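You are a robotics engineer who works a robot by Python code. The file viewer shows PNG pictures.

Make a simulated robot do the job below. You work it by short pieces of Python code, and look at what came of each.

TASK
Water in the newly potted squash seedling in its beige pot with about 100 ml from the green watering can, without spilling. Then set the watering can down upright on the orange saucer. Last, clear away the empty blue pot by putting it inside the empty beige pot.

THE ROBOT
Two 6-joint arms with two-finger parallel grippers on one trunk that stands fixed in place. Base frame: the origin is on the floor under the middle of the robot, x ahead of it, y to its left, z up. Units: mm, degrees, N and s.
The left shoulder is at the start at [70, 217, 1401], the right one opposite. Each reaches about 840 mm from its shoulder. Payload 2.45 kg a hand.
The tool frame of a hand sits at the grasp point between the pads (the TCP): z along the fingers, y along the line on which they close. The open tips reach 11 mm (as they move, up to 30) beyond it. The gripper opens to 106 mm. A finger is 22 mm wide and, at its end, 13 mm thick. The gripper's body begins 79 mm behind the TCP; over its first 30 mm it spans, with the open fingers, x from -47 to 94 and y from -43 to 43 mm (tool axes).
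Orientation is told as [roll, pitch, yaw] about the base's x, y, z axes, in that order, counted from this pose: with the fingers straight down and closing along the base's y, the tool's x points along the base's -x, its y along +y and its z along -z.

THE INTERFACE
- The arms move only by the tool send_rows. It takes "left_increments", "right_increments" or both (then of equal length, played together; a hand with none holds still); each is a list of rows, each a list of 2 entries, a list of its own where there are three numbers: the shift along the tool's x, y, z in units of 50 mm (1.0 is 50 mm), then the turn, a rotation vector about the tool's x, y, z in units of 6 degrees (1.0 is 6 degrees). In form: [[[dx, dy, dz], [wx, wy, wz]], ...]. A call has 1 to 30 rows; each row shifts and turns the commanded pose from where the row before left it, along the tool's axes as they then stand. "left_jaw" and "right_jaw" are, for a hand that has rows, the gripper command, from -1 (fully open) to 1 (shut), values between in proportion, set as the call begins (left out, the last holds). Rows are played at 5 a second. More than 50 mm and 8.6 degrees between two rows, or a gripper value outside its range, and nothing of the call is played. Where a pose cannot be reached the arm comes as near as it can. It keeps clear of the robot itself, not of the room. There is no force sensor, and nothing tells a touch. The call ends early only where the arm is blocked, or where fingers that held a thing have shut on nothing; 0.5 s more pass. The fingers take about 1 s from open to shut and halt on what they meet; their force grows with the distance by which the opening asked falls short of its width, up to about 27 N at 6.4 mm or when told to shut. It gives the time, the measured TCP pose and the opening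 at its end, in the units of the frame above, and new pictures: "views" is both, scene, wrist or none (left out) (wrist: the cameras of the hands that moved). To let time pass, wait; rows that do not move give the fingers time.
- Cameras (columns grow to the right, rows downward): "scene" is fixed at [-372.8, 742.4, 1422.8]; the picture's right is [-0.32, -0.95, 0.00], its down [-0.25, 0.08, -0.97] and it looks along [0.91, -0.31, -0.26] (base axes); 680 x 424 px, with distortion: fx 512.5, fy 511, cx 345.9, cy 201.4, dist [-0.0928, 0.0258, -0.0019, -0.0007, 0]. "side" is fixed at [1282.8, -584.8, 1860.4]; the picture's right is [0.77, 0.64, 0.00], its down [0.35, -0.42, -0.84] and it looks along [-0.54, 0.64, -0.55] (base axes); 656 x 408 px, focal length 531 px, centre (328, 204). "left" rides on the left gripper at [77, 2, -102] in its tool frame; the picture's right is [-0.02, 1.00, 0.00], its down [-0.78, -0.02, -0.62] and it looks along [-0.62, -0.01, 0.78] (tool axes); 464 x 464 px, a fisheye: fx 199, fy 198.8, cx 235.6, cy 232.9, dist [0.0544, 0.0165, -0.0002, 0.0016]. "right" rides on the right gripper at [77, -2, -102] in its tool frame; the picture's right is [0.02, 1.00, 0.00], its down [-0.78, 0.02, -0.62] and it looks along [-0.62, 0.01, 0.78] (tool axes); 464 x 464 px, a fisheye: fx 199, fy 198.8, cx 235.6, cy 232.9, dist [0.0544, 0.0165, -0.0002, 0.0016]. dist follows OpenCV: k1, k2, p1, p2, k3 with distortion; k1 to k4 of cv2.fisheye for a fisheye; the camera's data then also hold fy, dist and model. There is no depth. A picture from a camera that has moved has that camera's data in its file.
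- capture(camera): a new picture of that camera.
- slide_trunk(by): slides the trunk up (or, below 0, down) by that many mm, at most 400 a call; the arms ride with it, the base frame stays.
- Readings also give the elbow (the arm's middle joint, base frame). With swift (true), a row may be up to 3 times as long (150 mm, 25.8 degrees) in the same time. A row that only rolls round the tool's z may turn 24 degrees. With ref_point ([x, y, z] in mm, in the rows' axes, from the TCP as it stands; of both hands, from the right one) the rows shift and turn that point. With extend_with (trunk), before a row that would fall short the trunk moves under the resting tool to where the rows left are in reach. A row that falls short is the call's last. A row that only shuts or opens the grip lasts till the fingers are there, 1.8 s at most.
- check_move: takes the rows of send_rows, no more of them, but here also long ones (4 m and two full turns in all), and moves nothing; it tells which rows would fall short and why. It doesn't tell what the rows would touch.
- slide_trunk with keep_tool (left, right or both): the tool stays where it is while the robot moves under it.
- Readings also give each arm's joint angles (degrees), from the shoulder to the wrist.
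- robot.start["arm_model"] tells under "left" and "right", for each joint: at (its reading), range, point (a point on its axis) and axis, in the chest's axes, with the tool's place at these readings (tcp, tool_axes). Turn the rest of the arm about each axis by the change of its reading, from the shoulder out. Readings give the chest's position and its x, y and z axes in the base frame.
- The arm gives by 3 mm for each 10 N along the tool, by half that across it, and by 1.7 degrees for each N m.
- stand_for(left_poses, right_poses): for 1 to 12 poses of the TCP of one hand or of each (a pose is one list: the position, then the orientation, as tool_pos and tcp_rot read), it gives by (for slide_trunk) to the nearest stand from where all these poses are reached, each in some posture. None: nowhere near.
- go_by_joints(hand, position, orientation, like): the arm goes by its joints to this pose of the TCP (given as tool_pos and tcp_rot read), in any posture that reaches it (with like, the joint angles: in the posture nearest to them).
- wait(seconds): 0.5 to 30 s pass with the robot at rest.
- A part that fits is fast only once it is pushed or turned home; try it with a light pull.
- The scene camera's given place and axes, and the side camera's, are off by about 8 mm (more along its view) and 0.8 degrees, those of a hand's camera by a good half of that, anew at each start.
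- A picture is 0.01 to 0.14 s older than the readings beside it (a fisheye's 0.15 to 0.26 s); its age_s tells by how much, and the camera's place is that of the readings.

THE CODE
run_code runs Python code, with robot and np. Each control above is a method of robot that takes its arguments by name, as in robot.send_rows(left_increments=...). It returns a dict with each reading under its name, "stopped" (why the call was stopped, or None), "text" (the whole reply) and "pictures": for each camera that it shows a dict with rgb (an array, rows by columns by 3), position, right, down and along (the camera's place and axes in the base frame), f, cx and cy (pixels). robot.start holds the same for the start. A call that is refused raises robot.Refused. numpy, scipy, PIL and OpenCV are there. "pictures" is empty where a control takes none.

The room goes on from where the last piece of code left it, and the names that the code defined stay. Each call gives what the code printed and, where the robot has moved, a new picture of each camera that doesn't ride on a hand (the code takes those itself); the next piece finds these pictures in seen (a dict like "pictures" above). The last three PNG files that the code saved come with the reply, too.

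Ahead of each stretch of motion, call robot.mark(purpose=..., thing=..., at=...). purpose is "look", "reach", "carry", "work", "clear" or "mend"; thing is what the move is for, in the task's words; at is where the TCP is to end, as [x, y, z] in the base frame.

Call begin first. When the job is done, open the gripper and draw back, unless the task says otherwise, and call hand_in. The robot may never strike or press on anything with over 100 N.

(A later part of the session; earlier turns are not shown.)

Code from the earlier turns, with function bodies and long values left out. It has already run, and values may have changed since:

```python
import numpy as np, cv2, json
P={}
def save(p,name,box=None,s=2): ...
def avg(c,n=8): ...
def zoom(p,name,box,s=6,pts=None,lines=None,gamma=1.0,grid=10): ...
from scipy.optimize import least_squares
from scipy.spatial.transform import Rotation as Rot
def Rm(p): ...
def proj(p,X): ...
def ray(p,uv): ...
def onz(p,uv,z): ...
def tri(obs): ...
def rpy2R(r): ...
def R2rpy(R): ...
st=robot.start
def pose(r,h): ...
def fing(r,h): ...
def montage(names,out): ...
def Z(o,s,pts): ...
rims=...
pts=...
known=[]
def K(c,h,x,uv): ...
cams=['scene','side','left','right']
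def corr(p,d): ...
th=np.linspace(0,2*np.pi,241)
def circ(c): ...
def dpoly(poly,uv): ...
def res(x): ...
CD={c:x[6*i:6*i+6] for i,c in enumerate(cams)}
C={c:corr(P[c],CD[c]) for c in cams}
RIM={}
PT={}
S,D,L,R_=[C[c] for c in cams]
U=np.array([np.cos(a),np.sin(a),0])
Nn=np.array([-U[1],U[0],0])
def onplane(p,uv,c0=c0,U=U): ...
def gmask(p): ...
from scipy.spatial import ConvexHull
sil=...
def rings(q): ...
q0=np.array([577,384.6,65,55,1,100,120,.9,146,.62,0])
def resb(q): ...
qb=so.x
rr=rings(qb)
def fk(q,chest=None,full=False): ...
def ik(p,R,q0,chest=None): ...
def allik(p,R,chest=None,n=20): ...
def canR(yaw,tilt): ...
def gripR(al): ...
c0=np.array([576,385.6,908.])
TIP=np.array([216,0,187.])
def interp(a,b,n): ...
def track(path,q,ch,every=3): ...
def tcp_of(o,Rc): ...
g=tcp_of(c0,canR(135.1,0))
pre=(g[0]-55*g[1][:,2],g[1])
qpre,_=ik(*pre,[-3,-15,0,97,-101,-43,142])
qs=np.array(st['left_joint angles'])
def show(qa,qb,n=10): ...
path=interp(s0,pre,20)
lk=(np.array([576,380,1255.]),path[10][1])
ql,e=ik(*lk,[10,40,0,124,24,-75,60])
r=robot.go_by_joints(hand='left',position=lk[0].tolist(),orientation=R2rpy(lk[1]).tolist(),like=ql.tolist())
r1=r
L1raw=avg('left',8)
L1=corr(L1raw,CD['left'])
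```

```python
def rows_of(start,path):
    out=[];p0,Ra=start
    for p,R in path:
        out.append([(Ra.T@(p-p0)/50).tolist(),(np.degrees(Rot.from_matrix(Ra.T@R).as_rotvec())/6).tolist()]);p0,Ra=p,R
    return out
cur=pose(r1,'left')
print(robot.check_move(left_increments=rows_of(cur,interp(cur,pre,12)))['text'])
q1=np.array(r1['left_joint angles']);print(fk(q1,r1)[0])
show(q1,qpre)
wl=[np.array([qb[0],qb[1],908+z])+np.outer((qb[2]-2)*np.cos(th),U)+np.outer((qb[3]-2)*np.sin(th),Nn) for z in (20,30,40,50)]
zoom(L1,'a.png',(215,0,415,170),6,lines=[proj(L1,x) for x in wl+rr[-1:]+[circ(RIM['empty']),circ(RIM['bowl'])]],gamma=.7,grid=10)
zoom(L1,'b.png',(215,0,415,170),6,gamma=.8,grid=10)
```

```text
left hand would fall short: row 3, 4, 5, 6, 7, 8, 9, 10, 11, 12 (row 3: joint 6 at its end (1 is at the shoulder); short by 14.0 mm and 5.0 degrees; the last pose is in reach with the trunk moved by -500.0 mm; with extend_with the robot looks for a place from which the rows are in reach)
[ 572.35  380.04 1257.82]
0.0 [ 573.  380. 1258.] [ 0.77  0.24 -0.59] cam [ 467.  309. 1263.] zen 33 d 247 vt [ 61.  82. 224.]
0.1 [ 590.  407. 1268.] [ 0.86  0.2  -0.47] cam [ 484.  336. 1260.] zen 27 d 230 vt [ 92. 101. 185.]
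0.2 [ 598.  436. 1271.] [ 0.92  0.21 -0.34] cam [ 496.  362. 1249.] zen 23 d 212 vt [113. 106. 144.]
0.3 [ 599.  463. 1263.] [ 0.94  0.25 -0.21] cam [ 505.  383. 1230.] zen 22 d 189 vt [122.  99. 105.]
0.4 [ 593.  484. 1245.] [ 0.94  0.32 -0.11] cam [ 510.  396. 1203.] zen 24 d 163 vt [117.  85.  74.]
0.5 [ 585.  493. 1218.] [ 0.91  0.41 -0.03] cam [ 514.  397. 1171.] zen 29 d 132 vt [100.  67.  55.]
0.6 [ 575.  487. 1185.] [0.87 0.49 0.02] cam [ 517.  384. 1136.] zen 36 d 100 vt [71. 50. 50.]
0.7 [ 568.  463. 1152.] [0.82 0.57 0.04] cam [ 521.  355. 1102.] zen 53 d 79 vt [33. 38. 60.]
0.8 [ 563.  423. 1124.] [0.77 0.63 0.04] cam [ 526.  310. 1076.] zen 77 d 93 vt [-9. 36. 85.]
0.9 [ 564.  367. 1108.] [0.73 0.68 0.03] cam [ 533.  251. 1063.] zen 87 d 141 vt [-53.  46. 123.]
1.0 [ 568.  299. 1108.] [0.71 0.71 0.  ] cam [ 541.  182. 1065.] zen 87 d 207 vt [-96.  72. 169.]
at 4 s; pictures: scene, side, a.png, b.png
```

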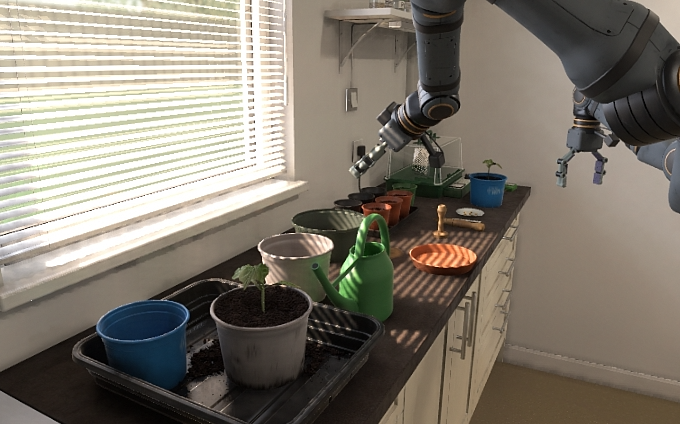

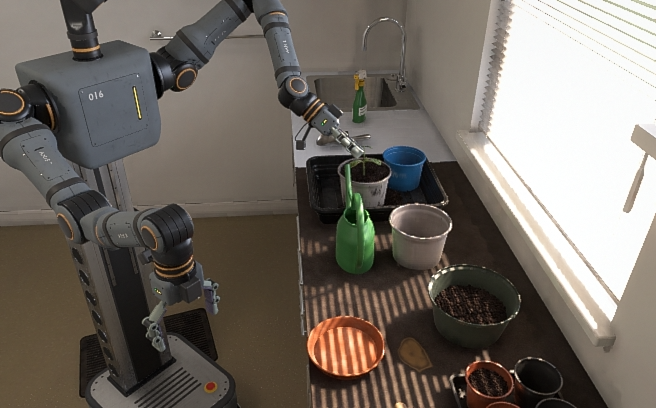

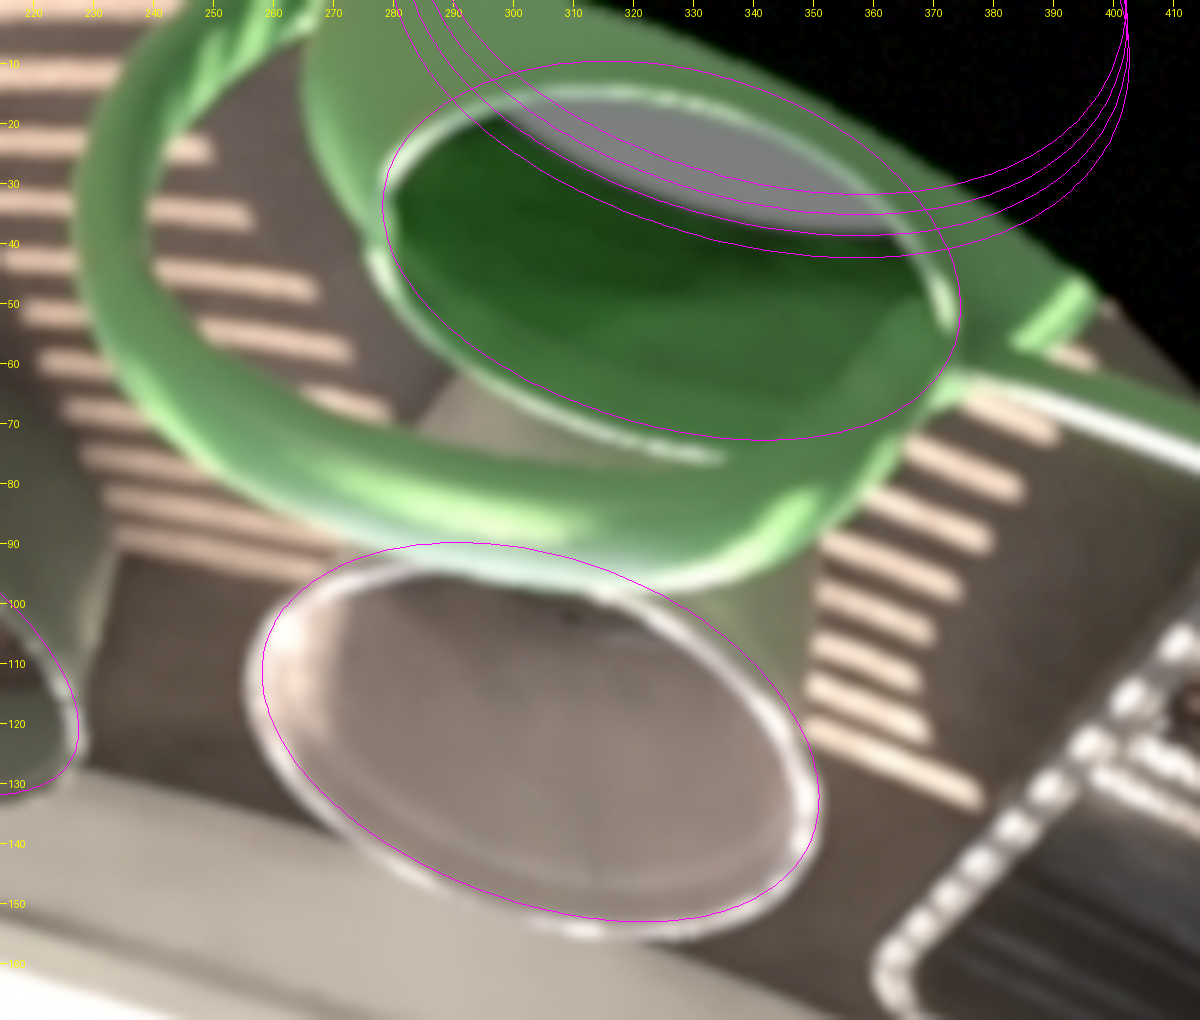

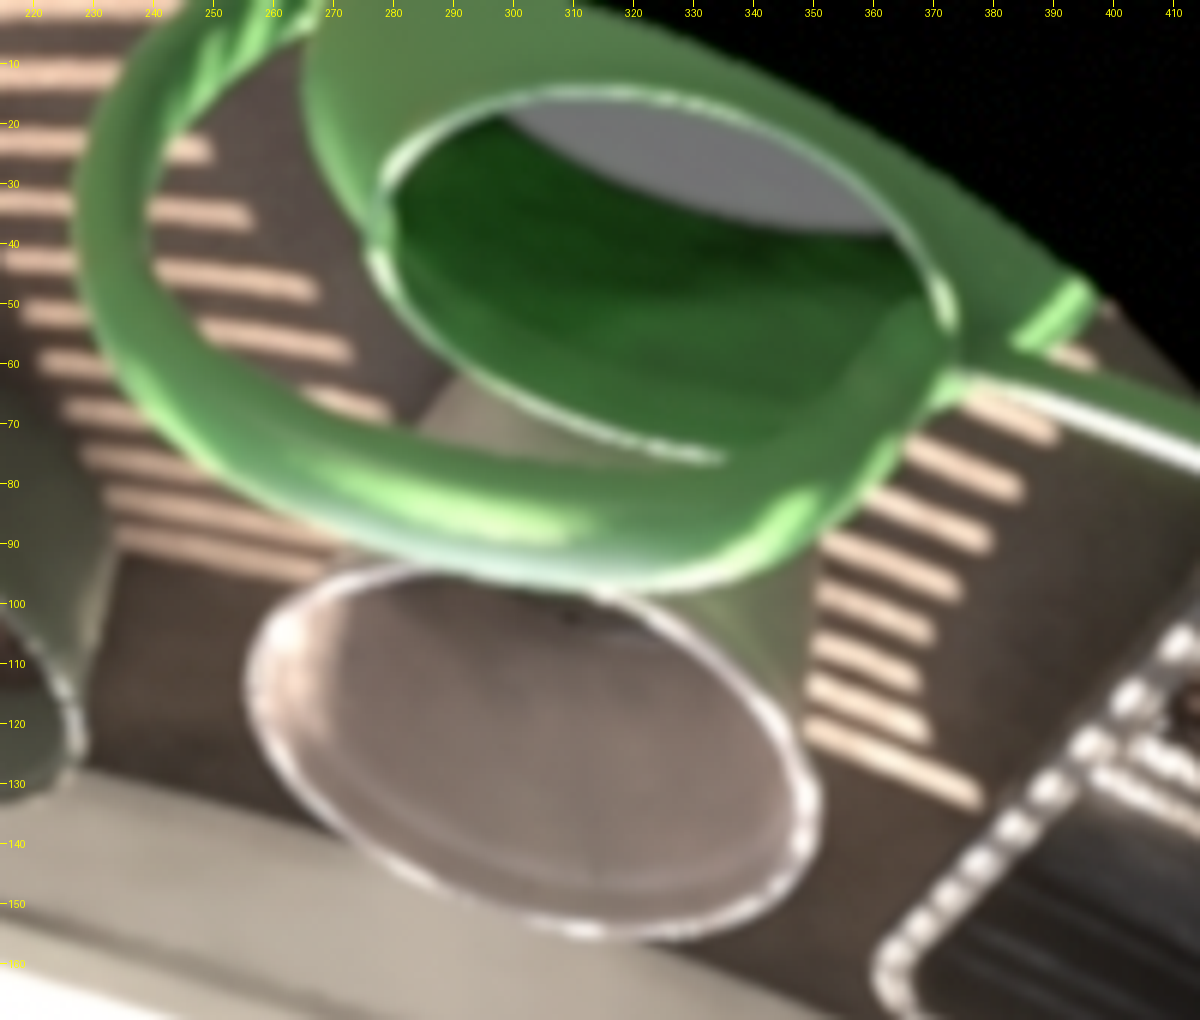

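```python
def pl(pp): return np.r_[pp[0],R2rpy(pp[1])].round(2).tolist()
po=tcp_of(np.array([440,590,1100])-canR(122,36)@TIP,canR(122,36))
for nm,pp in [('pre',pre),('g',g),('po',po),('sa85',tcp_of(np.array([777,91,912]),canR(85,0))),('sa70',tcp_of(np.array([777,91,912]),canR(70,0))),('sa55',tcp_of(np.array([777,91,912]),canR(55,0)))]+[(i,p) for i,p in enumerate(interp(cur,pre,6))]:
    try: print(nm,robot.stand_for(left_poses=[pl(pp)])['text'],'|',robot.check_move(left_increments=rows_of(cur,[pp]))['text'])
    except Exception as e: print(nm,e)
```

```text
pre by: -500.0 | left hand would fall short: row 1 (row 1: joint 6 at its end (1 is at the shoulder); short by 140.0 mm and 48.0 degrees; the last pose is in reach with the trunk moved by -500.0 mm; with extend_with the robot looks for a place from which the rows are in reach)
g by: 0.0 | left hand would fall short: row 1 (row 1: joint 6 at its end (1 is at the shoulder); short by 129.0 mm and 47.0 degrees; another posture of the arm reaches the last pose; with extend_with the robot looks for a place from which the rows are in reach)
po by: 0.0 | left hand would fall short: row 1 (row 1: joint 6 at its end (1 is at the shoulder); short by 23.0 mm and 42.0 degrees; another posture of the arm reaches the last pose; with extend_with the robot looks for a place from which the rows are in reach)
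sa85 by: -500.0 | left hand would fall short: row 1 (row 1: joint 2, 6 at its end (1 is at the shoulder); short by 371.0 mm and 40.0 degrees; the last pose is in reach with the trunk moved by -500.0 mm; with extend_with the robot looks for a place from which the rows are in reach)
sa70 by: -400.0 | left hand would fall short: row 1 (row 1: joint 2, 6 at its end (1 is at the shoulder); short by 355.0 mm and 46.0 degrees; the last pose is in reach with the trunk moved by 50.0 mm; with extend_with the robot looks for a place from which the rows are in reach)
sa55 by: -200.0 | left hand would fall short: row 1 (row 1: joint 6 at its end (1 is at the shoulder); short by 338.0 mm and 53.0 degrees; another posture of the arm reaches the last pose; with extend_with the robot looks for a place from which the rows are in reach)
0 by: 0.0 | every row is in reach
1 by: 0.0 | left hand would fall short: row 1 (row 1: joint 6 at its end (1 is at the shoulder); short by 28.0 mm and 9.0 degrees; another posture of the arm reaches the last pose; with extend_with the robot looks for a place from which the rows are in reach)
2 by: 0.0 | left hand would fall short: row 1 (row 1: joint 6 at its end (1 is at the shoulder); short by 56.0 mm and 19.0 degrees; another posture of the arm reaches the last pose; with extend_with the robot looks for a place from which the rows are in reach)
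3 by: 0.0 | left hand would fall short: row 1 (row 1: joint 6 at its end (1 is at the shoulder); short by 84.0 mm and 29.0 degrees; another posture of the arm reaches the last pose; with extend_with the robot looks for a place from which the rows are in reach)
4 by: -400.0 | left hand would fall short: row 1 (row 1: joint 6 at its end (1 is at the shoulder); short by 112.0 mm and 38.0 degrees; the last pose is in reach with the trunk moved by 50.0 mm; with extend_with the robot looks for a place from which the rows are in reach)
5 by: -500.0 | left hand would fall short: row 1 (row 1: joint 6 at its end (1 is at the shoulder); short by 140.0 mm and 48.0 degrees; the last pose is in reach with the trunk moved by -500.0 mm; with extend_with the robot looks for a place from which the rows are in reach)
at 4 s; pictures: scene, side
```

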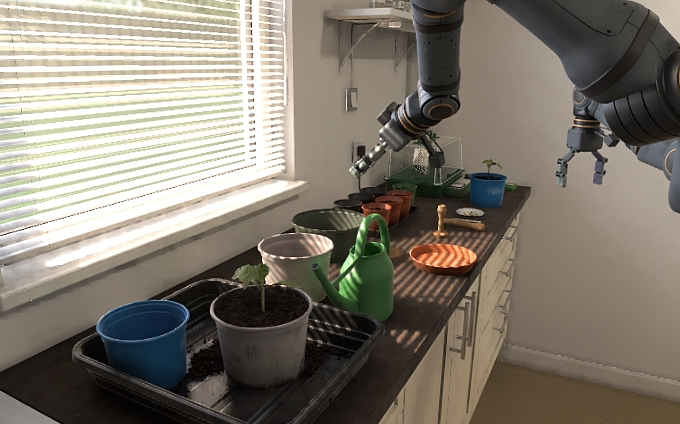

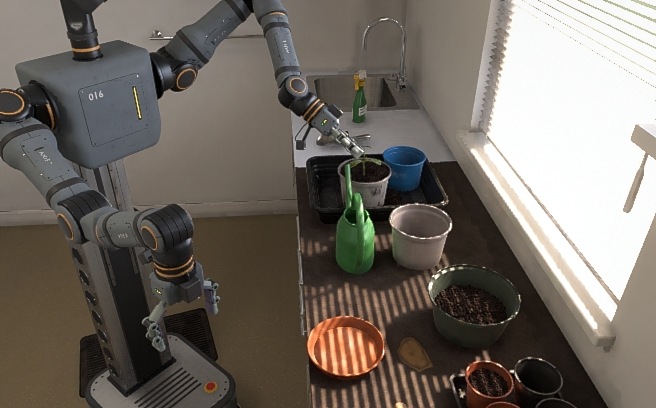

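```python
P['L1']=L1raw
rims['empty']['L1']=Z((215,0),6,[(252,680),(275,615),(335,582),(400,568),(605,595),(700,640),(770,710),(805,800),(795,870),(740,918),(660,934),(585,931),(420,880),(320,805),(265,735)])
rims['bowl']['L1']=Z((150,20),4,[(12,270),(60,242),(130,250),(205,285),(275,340),(311,410),(290,445),(240,451),(110,399),(35,335)])
rims['seed']['L1']=Z((0,0),2,[(877,330),(888,303),(915,289),(888,363),(915,382)])
mouthobs=rims.pop('mouth');mouthobs['L1']=Z((215,0),6,[(390,172),(450,122),(520,99),(610,92),(700,105),(800,145),(880,215),(930,275),(948,320),(378,260),(420,325),(500,385),(600,432),(710,458)])
mouthobs['side']=mouthobs['side'][:5]
x0=np.r_[np.ravel([CD[c] for c in cams]),np.ravel([RIM[k] for k in rims]),np.ravel([PT[k] for k in pts]),qb]
def mkC(x):
    C={c:corr(P[c],x[6*i:6*i+6]) for i,c in enumerate(cams)}
    for k in P:
        if k[0]=='L': C[k]=corr(P[k],x[12:18])
    return C
sil['L1']=Z((215,0),6,[(305,45),(302,90),(315,150),(340,200)])
def res(x):
    C=mkC(x);out=[]
    for i,c in enumerate(cams): out.append(x[6*i:6*i+6]/(np.array([7,7,12,.7,.7,.7]) if i<2 else np.array([5,5,8,.5,.5,.5])))
    j=24
    for k in rims:
        for c,uv in rims[k].items(): out.append(dpoly(proj(C[c],circ(x[j:j+4])),uv)/.6)
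        j+=4
    for k in pts:
        for c,uv in pts[k].items(): out.append((proj(C[c],x[j:j+3])[0]-uv)/.7)
        j+=3
    q=x[j:];rr=rings(q);X=np.vstack(rr)
    for c,uv in sil.items():
        w=proj(C[c],X);h=ConvexHull(w).vertices;out.append(dpoly(w[np.r_[h,h[0]]],uv)/.7)
    for c,uv in mouthobs.items(): out.append(dpoly(proj(C[c],rr[-1]),uv)/.6)
    out.append((q-q0)/np.array([50,50,50,50,.2,20,10,.2,20,.5,4]))
    for c,h,X,uv in known:
        p,R=pose(st,h); out.append((proj(C[c],p+R@X)[0]-uv)/(1.2 if c==h else .7))
    return np.concatenate(out)
def solve(x0):
    global CD,C,qb,S,D,L,R_,L1,xs
    sol=least_squares(res,x0,loss='soft_l1',x_scale='jac',max_nfev=25);x=xs=sol.x
    CD={c:x[6*i:6*i+6] for i,c in enumerate(cams)};print(CD,np.sqrt(np.mean(sol.fun**2)));C=mkC(x);j=24
    for k in rims: RIM[k]=x[j:j+4];print(k,x[j:j+4]);j+=4
    for k in pts: PT[k]=x[j:j+3];print(k,x[j:j+3]);j+=3
    qb=x[j:];print(qb);S,D,L,R_=[C[c] for c in cams];L1=C['L1'];print(sol.fun[-34:])
solve(x0)
wobs={'L1':Z((215,0),6,[(510,122),(560,155),(620,185),(700,213),(780,230),(870,235)]),'left':Z((178,160),10,[(1160-960,438),(1175-960,460),(1200-960,469),(1230-960,468)])}
for c,uv in wobs.items():
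    f=lambda v:dpoly(proj(C[c],np.array([qb[0],qb[1],908+v[0]])+np.outer((qb[2]*1.01-2)*np.cos(th),U)+np.outer((qb[3]*1.01-2)*np.sin(th),Nn)),uv)
    s=least_squares(f,[35.]);print(c,s.x,s.fun)
```

```text
{'scene': array([-0.6 , -4.13,  1.72, -0.3 ,  0.79,  0.62]), 'side': array([  4.17,  -2.02, -12.42,  -0.39,  -0.15,   0.25]), 'left': array([-4.08, -8.7 , -1.21,  0.21,  0.06, -0.45]), 'right': array([-4.25,  0.43, 14.  ,  0.46, -0.25, -0.01])} 0.9010292498184047
seed [ 421.04  633.41 1035.96   83.06]
blue [ 448.32  825.63 1022.08   71.46]
empty [ 708.47  510.48 1033.     84.37]
bowl [ 950.74  361.18 1009.84  104.08]
saucer [778.11  92.41 936.47  89.94]
tip [ 422.58  539.35 1095.53]
stem [ 423.31  630.35 1020.94]
cf [ 77.15 670.26 906.23]
cb [ 511.68 1106.53  906.52]
estop [151.7  113.46 254.03]
tamp [ 991.85  -13.85 1007.59]
dish [1170.41 -229.62  921.92]
[576.73 386.71  75.11  52.71   1.04 101.95 119.09   0.87 147.31   0.63   0.76]
[ 1.65 -0.82  0.18 -1.19 -3.14  1.03 -2.65  0.8  -0.18 -0.5   0.14 -0.17 -0.29 -0.04 -1.64 -0.13  0.97  0.1  -1.44 -0.03 -0.15  0.38 -2.61 -0.36
 -0.22 -0.56 -0.8   0.53 -0.58  0.49 -0.08 -0.29 -0.22 -0.71]
L1 [32.75] [-0.04 -0.05 -0.01  0.03  0.08 -0.01]
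left [32.42] [-1.19  0.24  0.58  0.37]
at 4 s; pictures: none, as the robot has not moved
```

```python
from scipy.interpolate import CubicSpline
c0=np.array([qb[0],qb[1],908.]);v=PT['tip']-c0;YAW0=np.degrees(np.arctan2(v[1],v[0]));print(YAW0,np.hypot(*v[:2]),v[2])
RC0=canR(YAW0,0)
hobs={'L1':Z((215,0),6,[(180,10),(120,80),(85,150),(72,220),(85,300),(120,380),(175,450),(250,510),(330,545),(430,572),(520,590),(640,594),(740,582),(810,550),(865,495),(905,435),(290,37),(213,92),(165,150),(148,220),(160,280),(205,340),(270,385),(380,425),(500,455),(600,468)]),
'scene':Z((290,200),7,[(457,320),(466,250),(487,185),(520,127),(560,99),(595,91),(635,105),(668,150),(688,215),(696,290),(697,350),(523,320),(533,250),(553,190),(580,150),(600,145),(620,190),(635,250),(642,290)]),
'side':Z((300,135),6,[(340,347),(356,800),(339,560),(384,560),(342,680),(382,680)]),
'left':Z((170,130),7,[(145,725),(105,680),(110,630),(200,695)])}
angs=np.array([-5,20,45,70,95,120,145,170,195,220,243.]);HC=np.array([-25,145.])
def hline(h,n=200):
    a=np.linspace(angs[0],angs[-1],n);r=CubicSpline(angs,h[:11])(a);a=np.radians(a)
    c=np.c_[HC[0]+r*np.cos(a),np.full(n,h[13]),HC[1]+r*np.sin(a)];t=np.gradient(c,axis=0);t/=np.linalg.norm(t,axis=1,keepdims=True)
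    return c,np.c_[t[:,2],0*a,-t[:,0]]
def hres(h,cam,uv,o,Rc):
    c,_=hline(h,400);sc=np.array([1/h[12],1/h[11],1/h[12]]);O=(Rc.T@(cam['position']-o))*sc;d=(ray(cam,uv)@Rc)*sc;d/=np.linalg.norm(d,axis=1,keepdims=True)
    w=c*sc-O;t=d@w.T;dd=np.sqrt(np.maximum((w*w).sum(1)[None]-t*t,0));i=dd.argmin(1)
    return (dd.min(1)-1)/t[np.arange(len(i)),i]*cam['f']
def resh(h): return np.concatenate([hres(h,C[c],uv,c0,RC0) for c,uv in hobs.items()]+[np.diff(h[:11],2)/8,[h[13]/1.]])
s=least_squares(resh,np.r_[[65,66,72,72,69,66,66,70,80,100,120],9.5,8,0]);hp=s.x;print(hp,s.fun)
c,nr=hline(hp,40)
for a_,b_ in zip(c,nr): print(a_[[0,2]].round(1),round(np.degrees(np.arctan2(-b_[0],b_[2])),1))
```

```text
135.28146854020963 216.9359187520317 187.53343468865637
[ 62.63  65.59  70.2   69.1   66.79  64.54  63.24  67.38  78.24  98.15 122.85  10.79   6.27   0.11] [-0.43 -0.54 -0.22  0.17  0.05 -0.    0.02  0.63  0.34 -0.08  0.18 -0.1   0.26  0.15 -0.5   0.17 -0.19 -0.3  -0.63 -0.02 -0.01  0.34  0.35  0.75
  0.37  0.08 -0.16 -0.1  -0.14  0.14 -0.01  0.31  0.04 -0.16 -0.14 -0.3  -0.38 -0.28 -0.39 -0.47 -0.38  0.14 -0.04 -0.25 -0.52  0.18  0.17  0.25
 -0.72  0.01 -0.9   0.5  -0.82 -0.53  0.17  0.21 -0.71 -0.15  0.01  0.12  0.68  0.84  1.13  0.6   0.11]
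[ 37.4 139.5] -91.8
[ 37.6 146.5] -91.2
[ 37.7 153.5] -89.1
[ 37.4 160.6] -85.5
[ 36.5 167.9] -80.4
[ 34.9 175.3] -73.8
[ 32.3 182.5] -66.0
[ 28.7 189.3] -57.0
[ 23.9 195.4] -47.1
[ 18.1 200.6] -37.3
[ 11.5 204.8] -28.5
[  4.5 208.1] -20.8
[ -2.9 210.3] -14.1
[-10.4 211.8] -7.8
[-17.9 212.4] -1.6
[-25.5 212.2] 4.7
[-32.8 211.2] 11.1
[-40.  209.3] 17.5
[-46.8 206.8] 24.0
[-53.3 203.4] 30.4
[-59.3 199.5] 36.8
[-64.7 194.9] 42.5
[-69.7 189.9] 47.3
[-74.3 184.5] 51.1
[-78.5 178.9] 54.3
[-82.5 173.1] 57.3
[-86.2 166.9] 60.7
[-89.7 160.3] 64.3
[-92.8 153.3] 68.2
[-95.5 145.7] 72.0
[-97.9 137.6] 75.6
[-99.8 128.9] 79.3
[-101.3  119.5] 83.3
[-102.2  109.3] 87.8
[-102.1   98.3] 93.0
[-101.    86.6] 98.6
[-98.5  74.2] 104.7
[-94.4  61.5] 111.1
[-88.5  48.5] 117.7
[-80.8  35.5] 121.0
at 4 s; pictures: none, as the robot has not moved
```

```python
from scipy.spatial import cKDTree
def box(x,y,z,s=5): 
    return np.array(np.meshgrid(*[np.linspace(a,b,max(2,int(abs(b-a)/s)+1)) for a,b in (x,y,z)])).reshape(3,-1).T
def gcloud(op):
    e=11+19*np.sqrt(max(0,1-(op/106)**2));o=op/2;out=[box((-47,94),(-43,43),(-115,-79),10),box((-47,47),(-47,47),(-260,-115),15)]
    for s in(-1,1): out+=[box((-11,11),(s*o,s*(o+13)),(e-30,e)),box((-13,13),(s*o,s*(o+21)),(e-78,e-26))]
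    return np.vstack(out)
SP=np.array([[216.9,187.5,7.5],[197.6,162,8.5],[174.5,129,10],[147,97.5,12],[111,68.6,15],[73,45,19]])
def cancloud():
    c,nr=hline(hp,120);out=[c+hp[12]*np.cos(t)*nr+np.array([0,hp[11]*np.sin(t),0]) for t in th[::20]]
    for z in np.linspace(0,147,30):
        s=np.interp(z,[0,102,119,147],[1.03,1,.87,.64]);out.append(np.c_[qb[2]*s*np.cos(th[::3]),qb[3]*s*np.sin(th[::3]),0*th[::3]+z])
    for t in np.linspace(0,5,50):
        u,w,r_=[np.interp(t,range(6),SP[:,i]) for i in range(3)];out.append(np.c_[u-.77*r_*np.cos(th[::20]),r_*np.sin(th[::20]),w+.64*r_*np.cos(th[::20])])
    out.append(np.linspace([47,0,145],[150,0,112],20))
    return np.vstack(out)
CC=cancloud();tree=cKDTree(CC@RC0.T+c0)
def clr(pp,op): return tree.query(gcloud(op)@pp[1].T+pp[0])[0].min()
H=np.array([-50,0,205.1]);GR=gripR(27.2)
def appr(phi,back,lift=0,pitch=0):
    R=Rot.from_rotvec(RC0[:,0]*np.radians(pitch)).as_matrix()@RC0@GR@Rot.from_euler('y',phi,degrees=True).as_matrix()
    return (c0+RC0@H-(10+back)*R[:,2]+[0,0,lift],R)
for a_ in [(0,0),(8,15),(15,30),(20,45),(22,55,0),(22,55,30,8),(22,50,60,15),(20,45,70,20),(20,50,85,20)]:
    pp=appr(*a_);qq=allik(*pp,r1,n=14);print(a_,pp[0].round(),pp[1][:,2],'clr',round(clr(pp,106)),round(clr(pp,44)),robot.stand_for(left_poses=[pl(pp)])['text'])
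    for q in qq: print('    ',q.round(),[round(clr(fk(q1+(q-q1)*t,r1),106)) for t in np.linspace(.3,1,8)])
```

```text
(0, 0) [ 605.  344. 1113.] [0.7  0.71 0.  ] clr 1 14 by: 0.0
     [  6.  -5.   0.  90. -89. -46. 144.] [103, 87, 66, 35, 1, 1, 0, 1]
     [  6.  -5.   0.  90.  91.  46. -36.] [66, 73, 75, 51, 27, 10, 0, 1]
(8, 15) [ 593.  336. 1115.] [ 0.78  0.62 -0.06] clr 2 14 by: 0.0
     [ -0.  -3.   0. 100. -75. -40. 133.] [94, 71, 46, 21, 17, 12, 1, 2]
     [ -0.  -3.   0. 100. 105.  40. -47.] [45, 52, 58, 56, 39, 11, 1, 2]
(15, 30) [ 579.  331. 1118.] [ 0.84  0.52 -0.12] clr 2 15 by: 0.0
     [ -5.  -0.   0. 108. -60. -37. 122.] [96, 77, 60, 50, 26, 1, 2, 2]
     [ -5.  -0.   0. 108. 120.  37. -58.] [43, 52, 58, 58, 45, 19, 1, 2]
(20, 45) [ 564.  327. 1122.] [ 0.88  0.45 -0.16] clr 10 19 by: 0.0
     [ -9.   3.   0. 114. -49. -37. 115.] [75, 63, 48, 30, 7, 0, 9, 10]
     [ -9.   3.   0. 113. 131.  37. -65.] [45, 60, 70, 70, 55, 27, 1, 10]
(22, 55, 0) [ 554.  324. 1124.] [ 0.89  0.42 -0.17] clr 18 24 by: 0.0
     [-11.   5.   0. 117. -44. -37. 112.] [65, 50, 34, 16, 2, 1, 14, 18]
     [-11.   5.   0. 117. 136.  37. -68.] [50, 66, 75, 77, 61, 34, 5, 18]
(22, 55, 30, 8) [ 556.  325. 1163.] [ 0.87  0.4  -0.3 ] clr 39 23 by: 0.0
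     [ -6.   9.   0. 124. -27. -53. 101.] [71, 57, 42, 26, 12, 11, 20, 39]
     [ -6.   9.   0. 124. 153.  53. -79.] [84, 112, 133, 133, 116, 82, 35, 39]
(22, 50, 60, 15) [ 562.  329. 1197.] [ 0.84  0.37 -0.41] clr 47 41 by: 0.0
     [  2.  14.   0. 127. -16. -69.  99.] [91, 82, 70, 55, 41, 31, 34, 47]
(20, 45, 70, 20) [ 568.  331. 1209.] [ 0.8   0.38 -0.47] clr 52 49 by: 0.0
     [  7.  14.   0. 125. -14. -77.  98.] [107, 100, 89, 74, 57, 42, 39, 52]
(20, 50, 85, 20) [ 564.  329. 1226.] [ 0.8   0.38 -0.47] clr 67 66 by: 0.0
     [  9.  14.   0. 127. -13. -80.  97.] [110, 104, 94, 81, 67, 55, 53, 67]
at 4 s; pictures: scene, side
```

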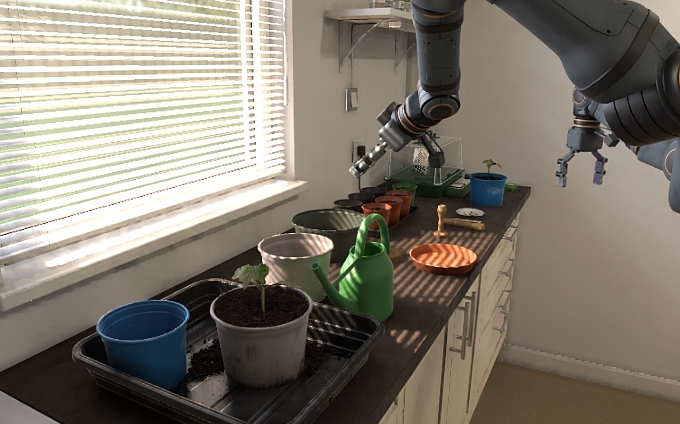

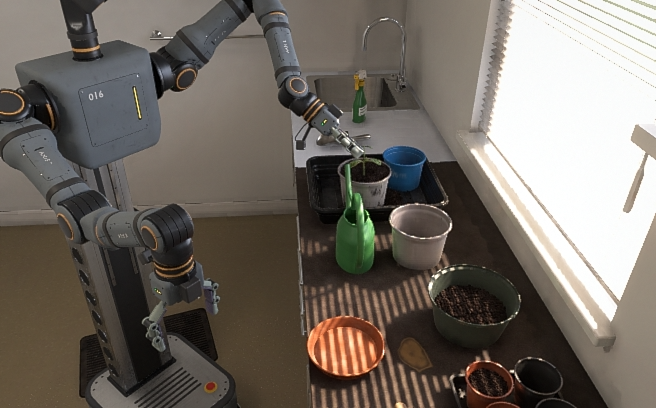

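```python
pp=appr(20,50,85,20);g=appr(0,0)
ql,e=ik(*pp,[9,14,0,127,-13,-80,97],r1)
robot.mark(purpose='reach',thing='green watering can',at=g[0].round().tolist())
r=robot.go_by_joints(hand='left',position=pp[0].tolist(),orientation=R2rpy(pp[1]).tolist(),like=ql.tolist())
print(r['text']);r2=r
P['L2']=avg('left',8);L2=corr(P['L2'],CD['left'])
def canlines(o,Rc):
    c,nr=hline(hp,100);out=[c+hp[12]*nr,c-hp[12]*nr,np.c_[SP[:,0],0*SP[:,0],SP[:,1]]]+[(x-c0)@RC0 for x in rings(qb)[1:]]
    return [x@Rc.T+o for x in out]
zoom(L2,'a.png',(0,0,464,300),3,gamma=.8,grid=20,lines=[proj(L2,x) for x in canlines(c0,RC0)+[circ(RIM[k]) for k in RIM]])
```

```text
Traceback (most recent call last):
  File "code20", line 5, in <module>
    r=robot.go_by_joints(hand='left',position=pp[0].tolist(),orientation=R2rpy(pp[1]).tolist(),like=ql.tolist())
Refused: it found no way there; nothing moved
at 4 s; pictures: scene, side
```

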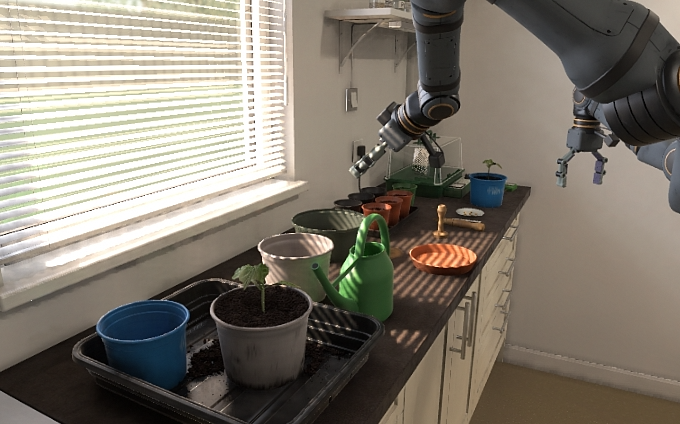

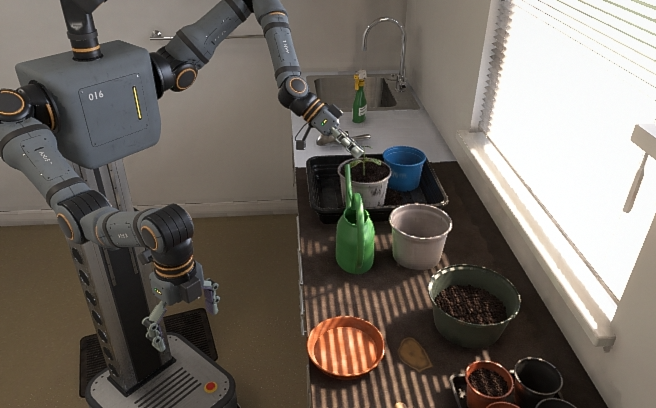

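```python
print(ql);show(q1,ql)
for t in np.linspace(0,1,11):
    q=q1+(ql-q1)*t;print(q.round(),robot.stand_for(left_poses=[pl(fk(q,r1))])['text'])
```

```text
[  9.2   13.86   0.   127.13 -13.08 -80.21  96.67]
0.0 [ 573.  380. 1258.] [ 0.77  0.24 -0.59] cam [ 467.  309. 1263.] zen 33 d 247 vt [ 60.  83. 225.]
0.1 [ 572.  398. 1261.] [ 0.81  0.24 -0.53] cam [ 468.  324. 1261.] zen 31 d 241 vt [ 74.  84. 214.]
0.2 [ 570.  411. 1262.] [ 0.84  0.25 -0.48] cam [ 469.  333. 1256.] zen 31 d 235 vt [ 82.  88. 201.]
0.3 [ 569.  419. 1260.] [ 0.86  0.27 -0.44] cam [ 471.  337. 1251.] zen 31 d 228 vt [ 85.  94. 190.]
0.4 [ 567.  423. 1255.] [ 0.87  0.3  -0.4 ] cam [ 474.  335. 1244.] zen 31 d 221 vt [ 81. 101. 179.]
0.5 [ 566.  421. 1250.] [ 0.87  0.33 -0.37] cam [ 479.  328. 1239.] zen 32 d 216 vt [ 70. 110. 172.]
0.6 [ 565.  414. 1243.] [ 0.86  0.35 -0.36] cam [ 484.  316. 1235.] zen 33 d 214 vt [ 53. 120. 169.]
0.7 [ 565.  402. 1237.] [ 0.85  0.38 -0.36] cam [ 490.  298. 1233.] zen 35 d 217 vt [ 30. 129. 172.]
0.8 [ 565.  383. 1231.] [ 0.84  0.39 -0.38] cam [ 495.  276. 1234.] zen 37 d 226 vt [  0. 136. 180.]
0.9 [ 566.  359. 1227.] [ 0.82  0.39 -0.42] cam [ 500.  250. 1240.] zen 40 d 242 vt [-36. 141. 194.]
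1.0 [ 565.  329. 1226.] [ 0.8   0.38 -0.47] cam [ 503.  220. 1250.] zen 43 d 267 vt [-78. 141. 213.]
[-20. 133.   0. 122.  37. -37. 140.] by: 0.0
[-18. 121.   0. 123.  32. -42. 136.] by: 0.0
[-15. 109.   0. 123.  27. -46. 131.] by: 0.0
[-12.  97.   0. 124.  22. -50. 127.] by: 0.0
[ -9.  85.   0. 124.  17. -55. 123.] by: -200.0
[ -6.  73.   0. 125.  12. -59. 118.] by: 0.0
[ -3.  61.   0. 125.   7. -63. 114.] by: 0.0
[  0.  50.   0. 126.   2. -67. 110.] by: 0.0
[  3.  38.   0. 126.  -3. -72. 105.] by: 0.0
[  6.  26.   0. 127.  -8. -76. 101.] by: 0.0
[  9.  14.   0. 127. -13. -80.  97.] by: 0.0
at 4 s; pictures: scene, side
```

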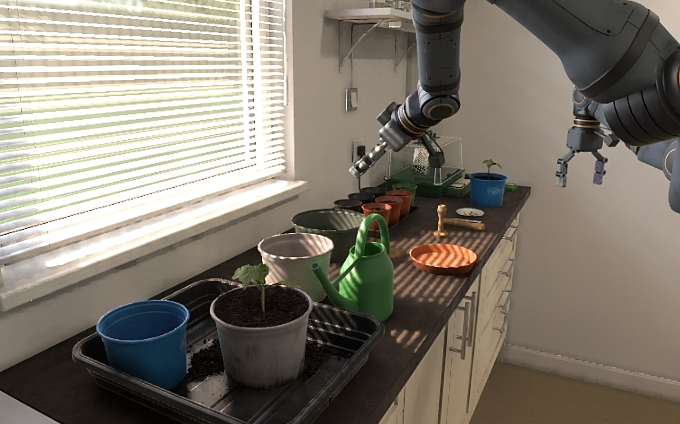

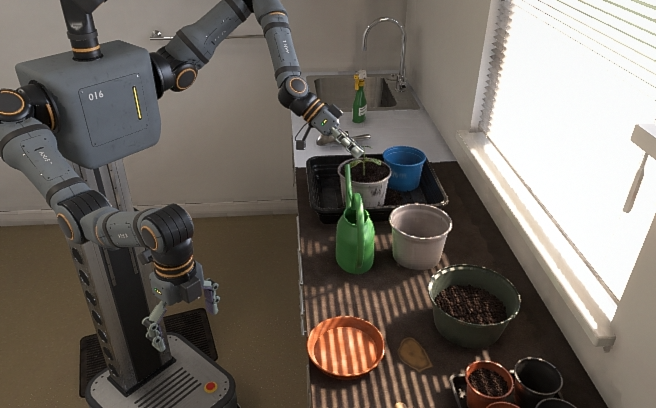

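```python
off=cur[0]-fk(q1,r1)[0];print(off)
for n in (8,10,14,20,28):
    for o_ in (off,off+[3,0,0],off+[6,0,0]):
        path=[(fk(q1+(ql-q1)*t,r1)[0]+o_,fk(q1+(ql-q1)*t,r1)[1]) for t in np.linspace(0,1,n+1)[1:]]
        print(n,o_,robot.check_move(left_increments=rows_of(cur,path))['text'])
```

```text
[ 3.15  0.56 -3.32]
8 [ 3.15  0.56 -3.32] left hand would fall short: row 5, 6, 7, 8 (row 5: joint 6 at its end (1 is at the shoulder); short by 5.0 mm and 2.0 degrees; another posture of the arm reaches the last pose; with extend_with the robot looks for a place from which the rows are in reach)
8 [ 6.15  0.56 -3.32] left hand would fall short: row 5, 6, 7, 8 (row 5: joint 6 at its end (1 is at the shoulder); short by 6.0 mm and 3.0 degrees; another posture of the arm reaches the last pose; with extend_with the robot looks for a place from which the rows are in reach)
8 [ 9.15  0.56 -3.32] left hand would fall short: row 5, 6, 7, 8 (row 5: joint 6 at its end (1 is at the shoulder); short by 7.0 mm and 3.0 degrees; another posture of the arm reaches the last pose; with extend_with the robot looks for a place from which the rows are in reach)
10 [ 3.15  0.56 -3.32] left hand would fall short: row 7, 8, 9, 10 (row 7: joint 6 at its end (1 is at the shoulder); short by 16.0 mm and 5.0 degrees; another posture of the arm reaches the last pose; with extend_with the robot looks for a place from which the rows are in reach)
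10 [ 6.15  0.56 -3.32] left hand would fall short: row 6, 7, 8, 9, 10 (row 6: joint 6 at its end (1 is at the shoulder); short by 3.0 mm and 1.0 degrees; another posture of the arm reaches the last pose; with extend_with the robot looks for a place from which the rows are in reach)
10 [ 9.15  0.56 -3.32] left hand would fall short: row 6, 7, 8, 9, 10 (row 6: joint 6 at its end (1 is at the shoulder); short by 4.0 mm and 2.0 degrees; another posture of the arm reaches the last pose; with extend_with the robot looks for a place from which the rows are in reach)
14 [ 3.15  0.56 -3.32] left hand would fall short: row 9, 10, 11, 12, 13, 14 (row 9: joint 6 at its end (1 is at the shoulder); short by 8.0 mm and 3.0 degrees; another posture of the arm reaches the last pose; with extend_with the robot looks for a place from which the rows are in reach)
14 [ 6.15  0.56 -3.32] left hand would fall short: row 9, 10, 11, 12, 13, 14 (row 9: joint 6 at its end (1 is at the shoulder); short by 9.0 mm and 4.0 degrees; another posture of the arm reaches the last pose; with extend_with the robot looks for a place from which the rows are in reach)
14 [ 9.15  0.56 -3.32] left hand would fall short: row 9, 10, 11, 12, 13, 14 (row 9: joint 6 at its end (1 is at the shoulder); short by 8.0 mm and 3.0 degrees; another posture of the arm reaches the last pose; with extend_with the robot looks for a place from which the rows are in reach)
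20 [ 3.15  0.56 -3.32] left hand would fall short: row 13, 14, 15, 16, 17, 18, 19, 20 (row 13: joint 6 at its end (1 is at the shoulder); short by 6.0 mm and 2.0 degrees; another posture of the arm reaches the last pose; with extend_with the robot looks for a place from which the rows are in reach)
20 [ 6.15  0.56 -3.32] left hand would fall short: row 12, 13, 14, 15, 16, 17, 18, 19, 20 (row 12: joint 6 at its end (1 is at the shoulder); short by 4.0 mm and 1.0 degrees; another posture of the arm reaches the last pose; with extend_with the robot looks for a place from which the rows are in reach)
20 [ 9.15  0.56 -3.32] left hand would fall short: row 12, 13, 14, 15, 16, 17, 18, 19, 20 (row 12: joint 6 at its end (1 is at the shoulder); short by 5.0 mm and 2.0 degrees; another posture of the arm reaches the last pose; with extend_with the robot looks for a place from which the rows are in reach)
28 [ 3.15  0.56 -3.32] left hand would fall short: row 17, 18, 19, 20, 21, 22, 23, 24, 25, 26, 27, 28 (row 17: joint 6 at its end (1 is at the shoulder); short by 3.0 mm and 1.0 degrees; another posture of the arm reaches the last pose; with extend_with the robot looks for a place from which the rows are in reach)
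28 [ 6.15  0.56 -3.32] left hand would fall short: row 17, 18, 19, 20, 21, 22, 23, 24, 25, 26, 27, 28 (row 17: joint 6 at its end (1 is at the shoulder); short by 5.0 mm and 2.0 degrees; another posture of the arm reaches the last pose; with extend_with the robot looks for a place from which the rows are in reach)
28 [ 9.15  0.56 -3.32] left hand would fall short: row 17, 18, 19, 20, 21, 22, 23, 24, 25, 26, 27, 28 (row 17: joint 6 at its end (1 is at the shoulder); short by 4.0 mm and 1.0 degrees; another posture of the arm reaches the last pose; with extend_with the robot looks for a place from which the rows are in reach)
at 4 s; pictures: scene, side
```

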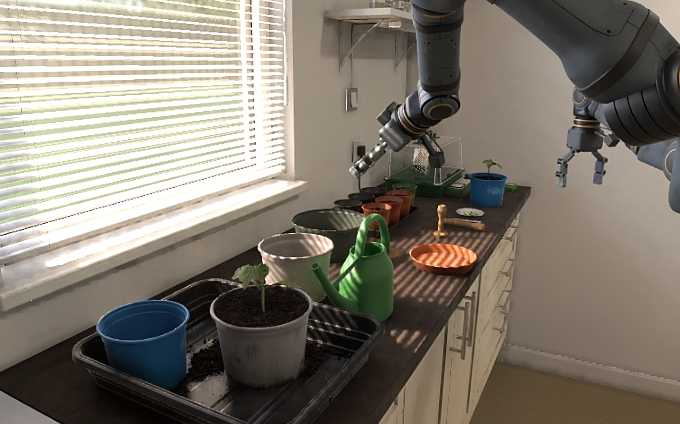

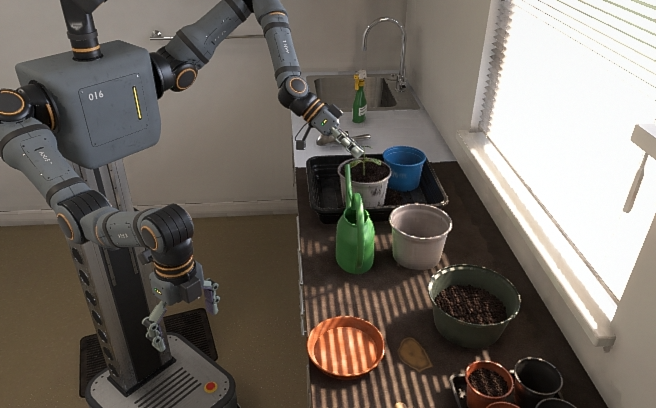

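```python
for n in (10,14,24):
    for d in (-2,-4,-6,-9,-14):
        o_=off+np.array([1,0,-.2])*d
        path=[(fk(q1+(ql-q1)*t,r1)[0]+o_,fk(q1+(ql-q1)*t,r1)[1]) for t in np.linspace(0,1,n+1)[1:]]
        print(n,d,robot.check_move(left_increments=rows_of(cur,path))['text'][:190])
```

```text
10 -2 every row is in reach
10 -4 left hand would fall short: row 4 (row 4: the arm can't take that pose from this posture; short by 4.0 mm and 3.0 degrees; another posture of the arm reaches the last pose; with extend_with 
10 -6 left hand would fall short: row 3, 4 (row 3: the arm can't take that pose from this posture; short by 3.0 mm and 1.0 degrees; another posture of the arm reaches the last pose; with extend_wi
10 -9 left hand would fall short: row 3, 4 (row 3: the arm can't take that pose from this posture; short by 7.0 mm and 4.0 degrees; another posture of the arm reaches the last pose; with extend_wi
10 -14 left hand would fall short: row 2, 3, 4 (row 2: the arm can't take that pose from this posture; short by 4.0 mm and 2.0 degrees; another posture of the arm reaches the last pose; with extend
14 -2 every row is in reach
14 -4 left hand would fall short: row 5 (row 5: the arm can't take that pose from this posture; short by 5.0 mm and 3.0 degrees; another posture of the arm reaches the last pose; with extend_with 
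14 -6 left hand would fall short: row 5 (row 5: the arm can't take that pose from this posture; short by 4.0 mm and 3.0 degrees; another posture of the arm reaches the last pose; with extend_with 
14 -9 left hand would fall short: row 4, 5 (row 4: the arm can't take that pose from this posture; short by 7.0 mm and 3.0 degrees; another posture of the arm reaches the last pose; with extend_wi
14 -14 left hand would fall short: row 3, 4, 5 (row 3: the arm can't take that pose from this posture; short by 6.0 mm and 2.0 degrees; another posture of the arm reaches the last pose; with extend
24 -2 every row is in reach
24 -4 every row is in reach
24 -6 left hand would fall short: row 7 (row 7: the arm can't take that pose from this posture; short by 4.0 mm and 2.0 degrees; another posture of the arm reaches the last pose; with extend_with 
24 -9 left hand would fall short: row 6, 9 (row 6: the arm can't take that pose from this posture; short by 4.0 mm and 2.0 degrees; another posture of the arm reaches the last pose; with extend_wi
24 -14 left hand would fall short: row 5, 6 (row 5: the arm can't take that pose from this posture; short by 6.0 mm and 2.0 degrees; another posture of the arm reaches the last pose; with extend_wi
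at 4 s; pictures: scene, side
```

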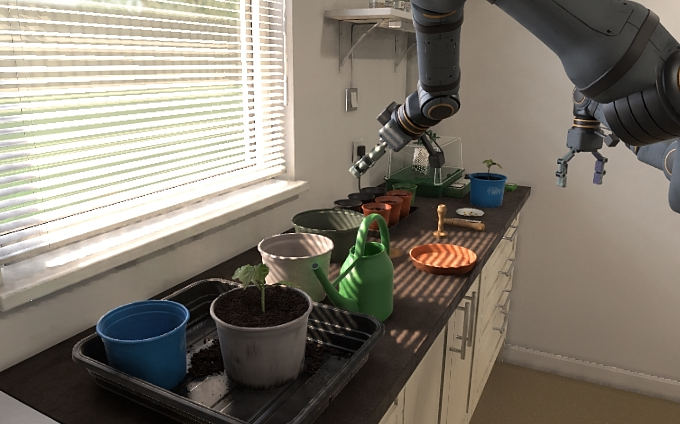

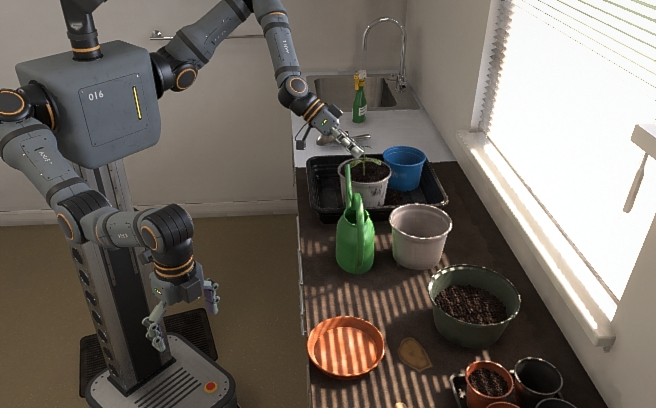

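```python
jaw=lambda op:1-2*op/106
def go(path,op=None,check=True,start=None,**k):
    global r,cmd
    rows=rows_of(start or cmd,path)
    if check:
        t=robot.check_move(left_increments=rows)['text']
        if 'every row' not in t: raise RuntimeError(t)
    if op is not None: k['left_jaw']=jaw(op)
    r=robot.send_rows(left_increments=rows,**k);cmd=path[-1]
    p,R=pose(r,'left')
    print('t',r['clock'],'pos',p,'err',p-cmd[0],np.degrees(Rot.from_matrix(cmd[1].T@R).as_rotvec()),'op',r['left_opening'],'q',r['left_joint angles'],'chest',r['chest position'][2],r['stopped'])
    if np.linalg.norm(p-cmd[0])>8: print(r['text'])
    return r
def canlines(o,Rc):
    c,nr=hline(hp,100);out=[c+hp[12]*nr,c-hp[12]*nr,np.c_[SP[:,0],0*SP[:,0],SP[:,1]]]+[(x-c0)@RC0 for x in rings(qb)[1:]]
    return [x@Rc.T+o for x in out]
o_=off+np.array([1,0,-.2])*-3
path=[(fk(q1+(ql-q1)*t,r1)[0]+o_,fk(q1+(ql-q1)*t,r1)[1]) for t in np.linspace(0,1,23)[1:]]
pg=appr(22,55);path+=interp(path[-1],pg,8)
print([round(clr(p_,44)) for p_ in path])
cmd=cur
robot.mark(purpose='reach',thing='green watering can',at=g[0].round().tolist())
r2=go(path,44)
P['L2']=avg('left',8);L2=corr(P['L2'],CD['left'])
zoom(L2,'a.png',(0,0,464,400),3,gamma=.8,grid=20,lines=[proj(L2,x) for x in canlines(c0,RC0)+[circ(RIM[k]) for k in RIM]])
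```

```text
[98, 101, 104, 105, 106, 106, 106, 104, 102, 99, 96, 91, 86, 81, 75, 70, 64, 59, 56, 55, 58, 63, 53, 43, 33, 25, 20, 19, 19, 24]
t 10.5 pos [ 554.3  323.2 1124. ] err [-0.16 -0.75 -0.23] [-0.28  0.08 -0.16] op 43.3 q [-11.4, 4.6, 0.0, 117.5, -43.8, -37.8, 111.8] chest 1399.1 None
left 4.6238575300965135
at 11 s; pictures: scene, side, a.png
```

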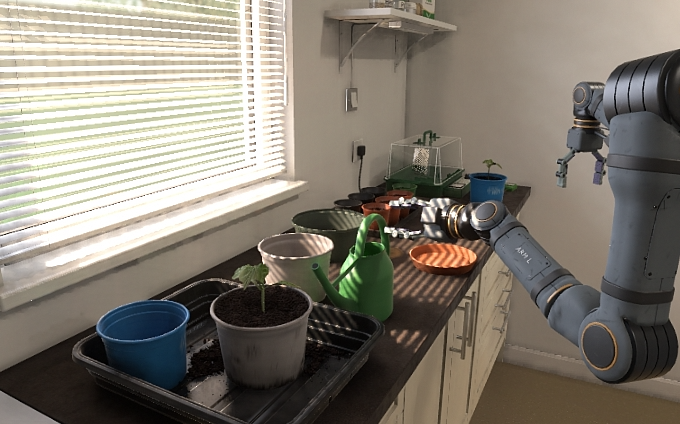

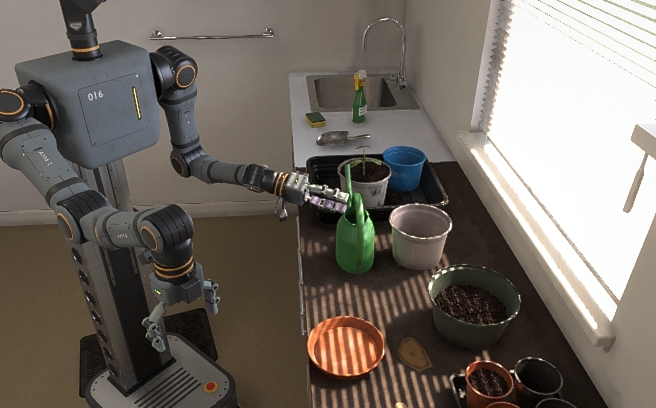

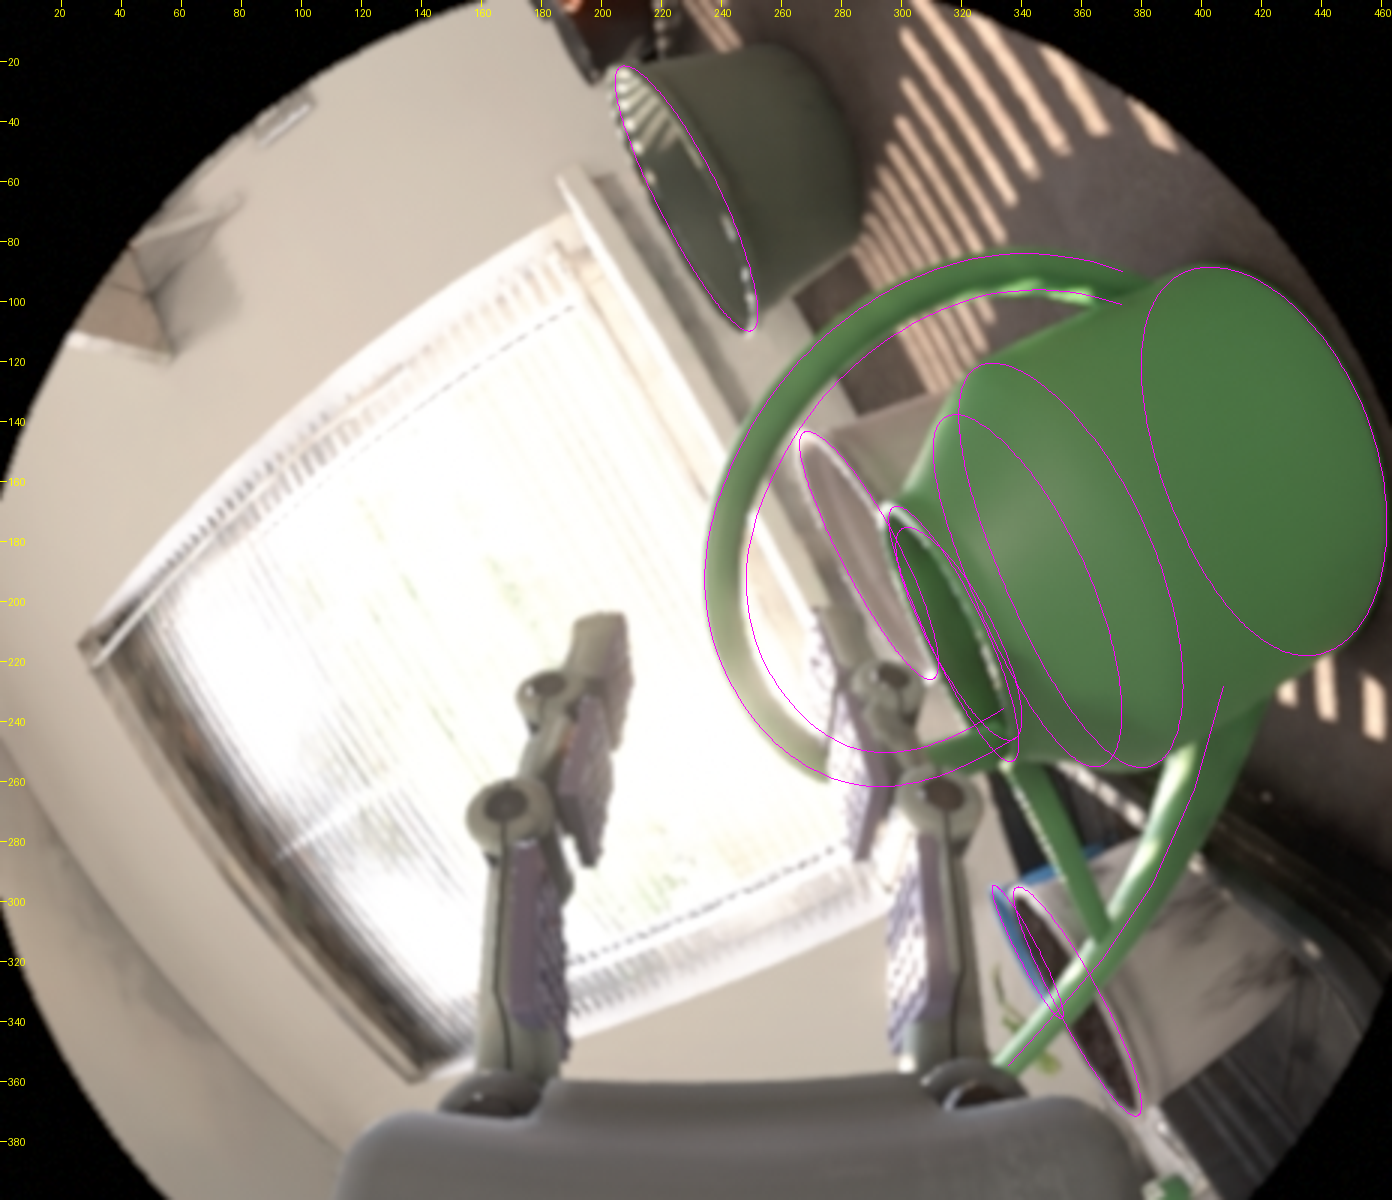

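```python
g=appr(0,2);g=(g[0]+[0,0,0.8],g[1])
path=interp(cmd,g,6);print([round(clr(p_,44)) for p_ in path])
robot.mark(purpose='reach',thing='green watering can',at=g[0].round().tolist())
go(path)
r3=go([cmd],0,check=False)
P['L3']=avg('left',8);L3=corr(P['L3'],CD['left'])
zoom(L3,'a.png',(0,0,464,400),3,gamma=.8,grid=20,lines=[proj(L3,x) for x in canlines(c0,RC0)+[circ(RIM[k]) for k in RIM]])
```

```text
[18, 15, 13, 13, 13, 14]
t 13.0 pos [ 603.9  343.2 1113.5] err [ 0.09  0.2  -0.4 ] [-0.35 -0.11 -0.1 ] op 43.3 q [4.7, -5.2, 0.0, 92.1, -88.5, -45.6, 143.5] chest 1401.1 None
t 14.6 pos [ 603.8  343.6 1113.8] err [-0.01  0.6  -0.1 ] [-0.56  0.07 -0.3 ] op 13.0 q [4.5, -5.2, 0.0, 92.5, -88.0, -45.6, 143.2] chest 1400.5 None
left 3.948467168973241
at 15 s; pictures: scene, side, a.png
```

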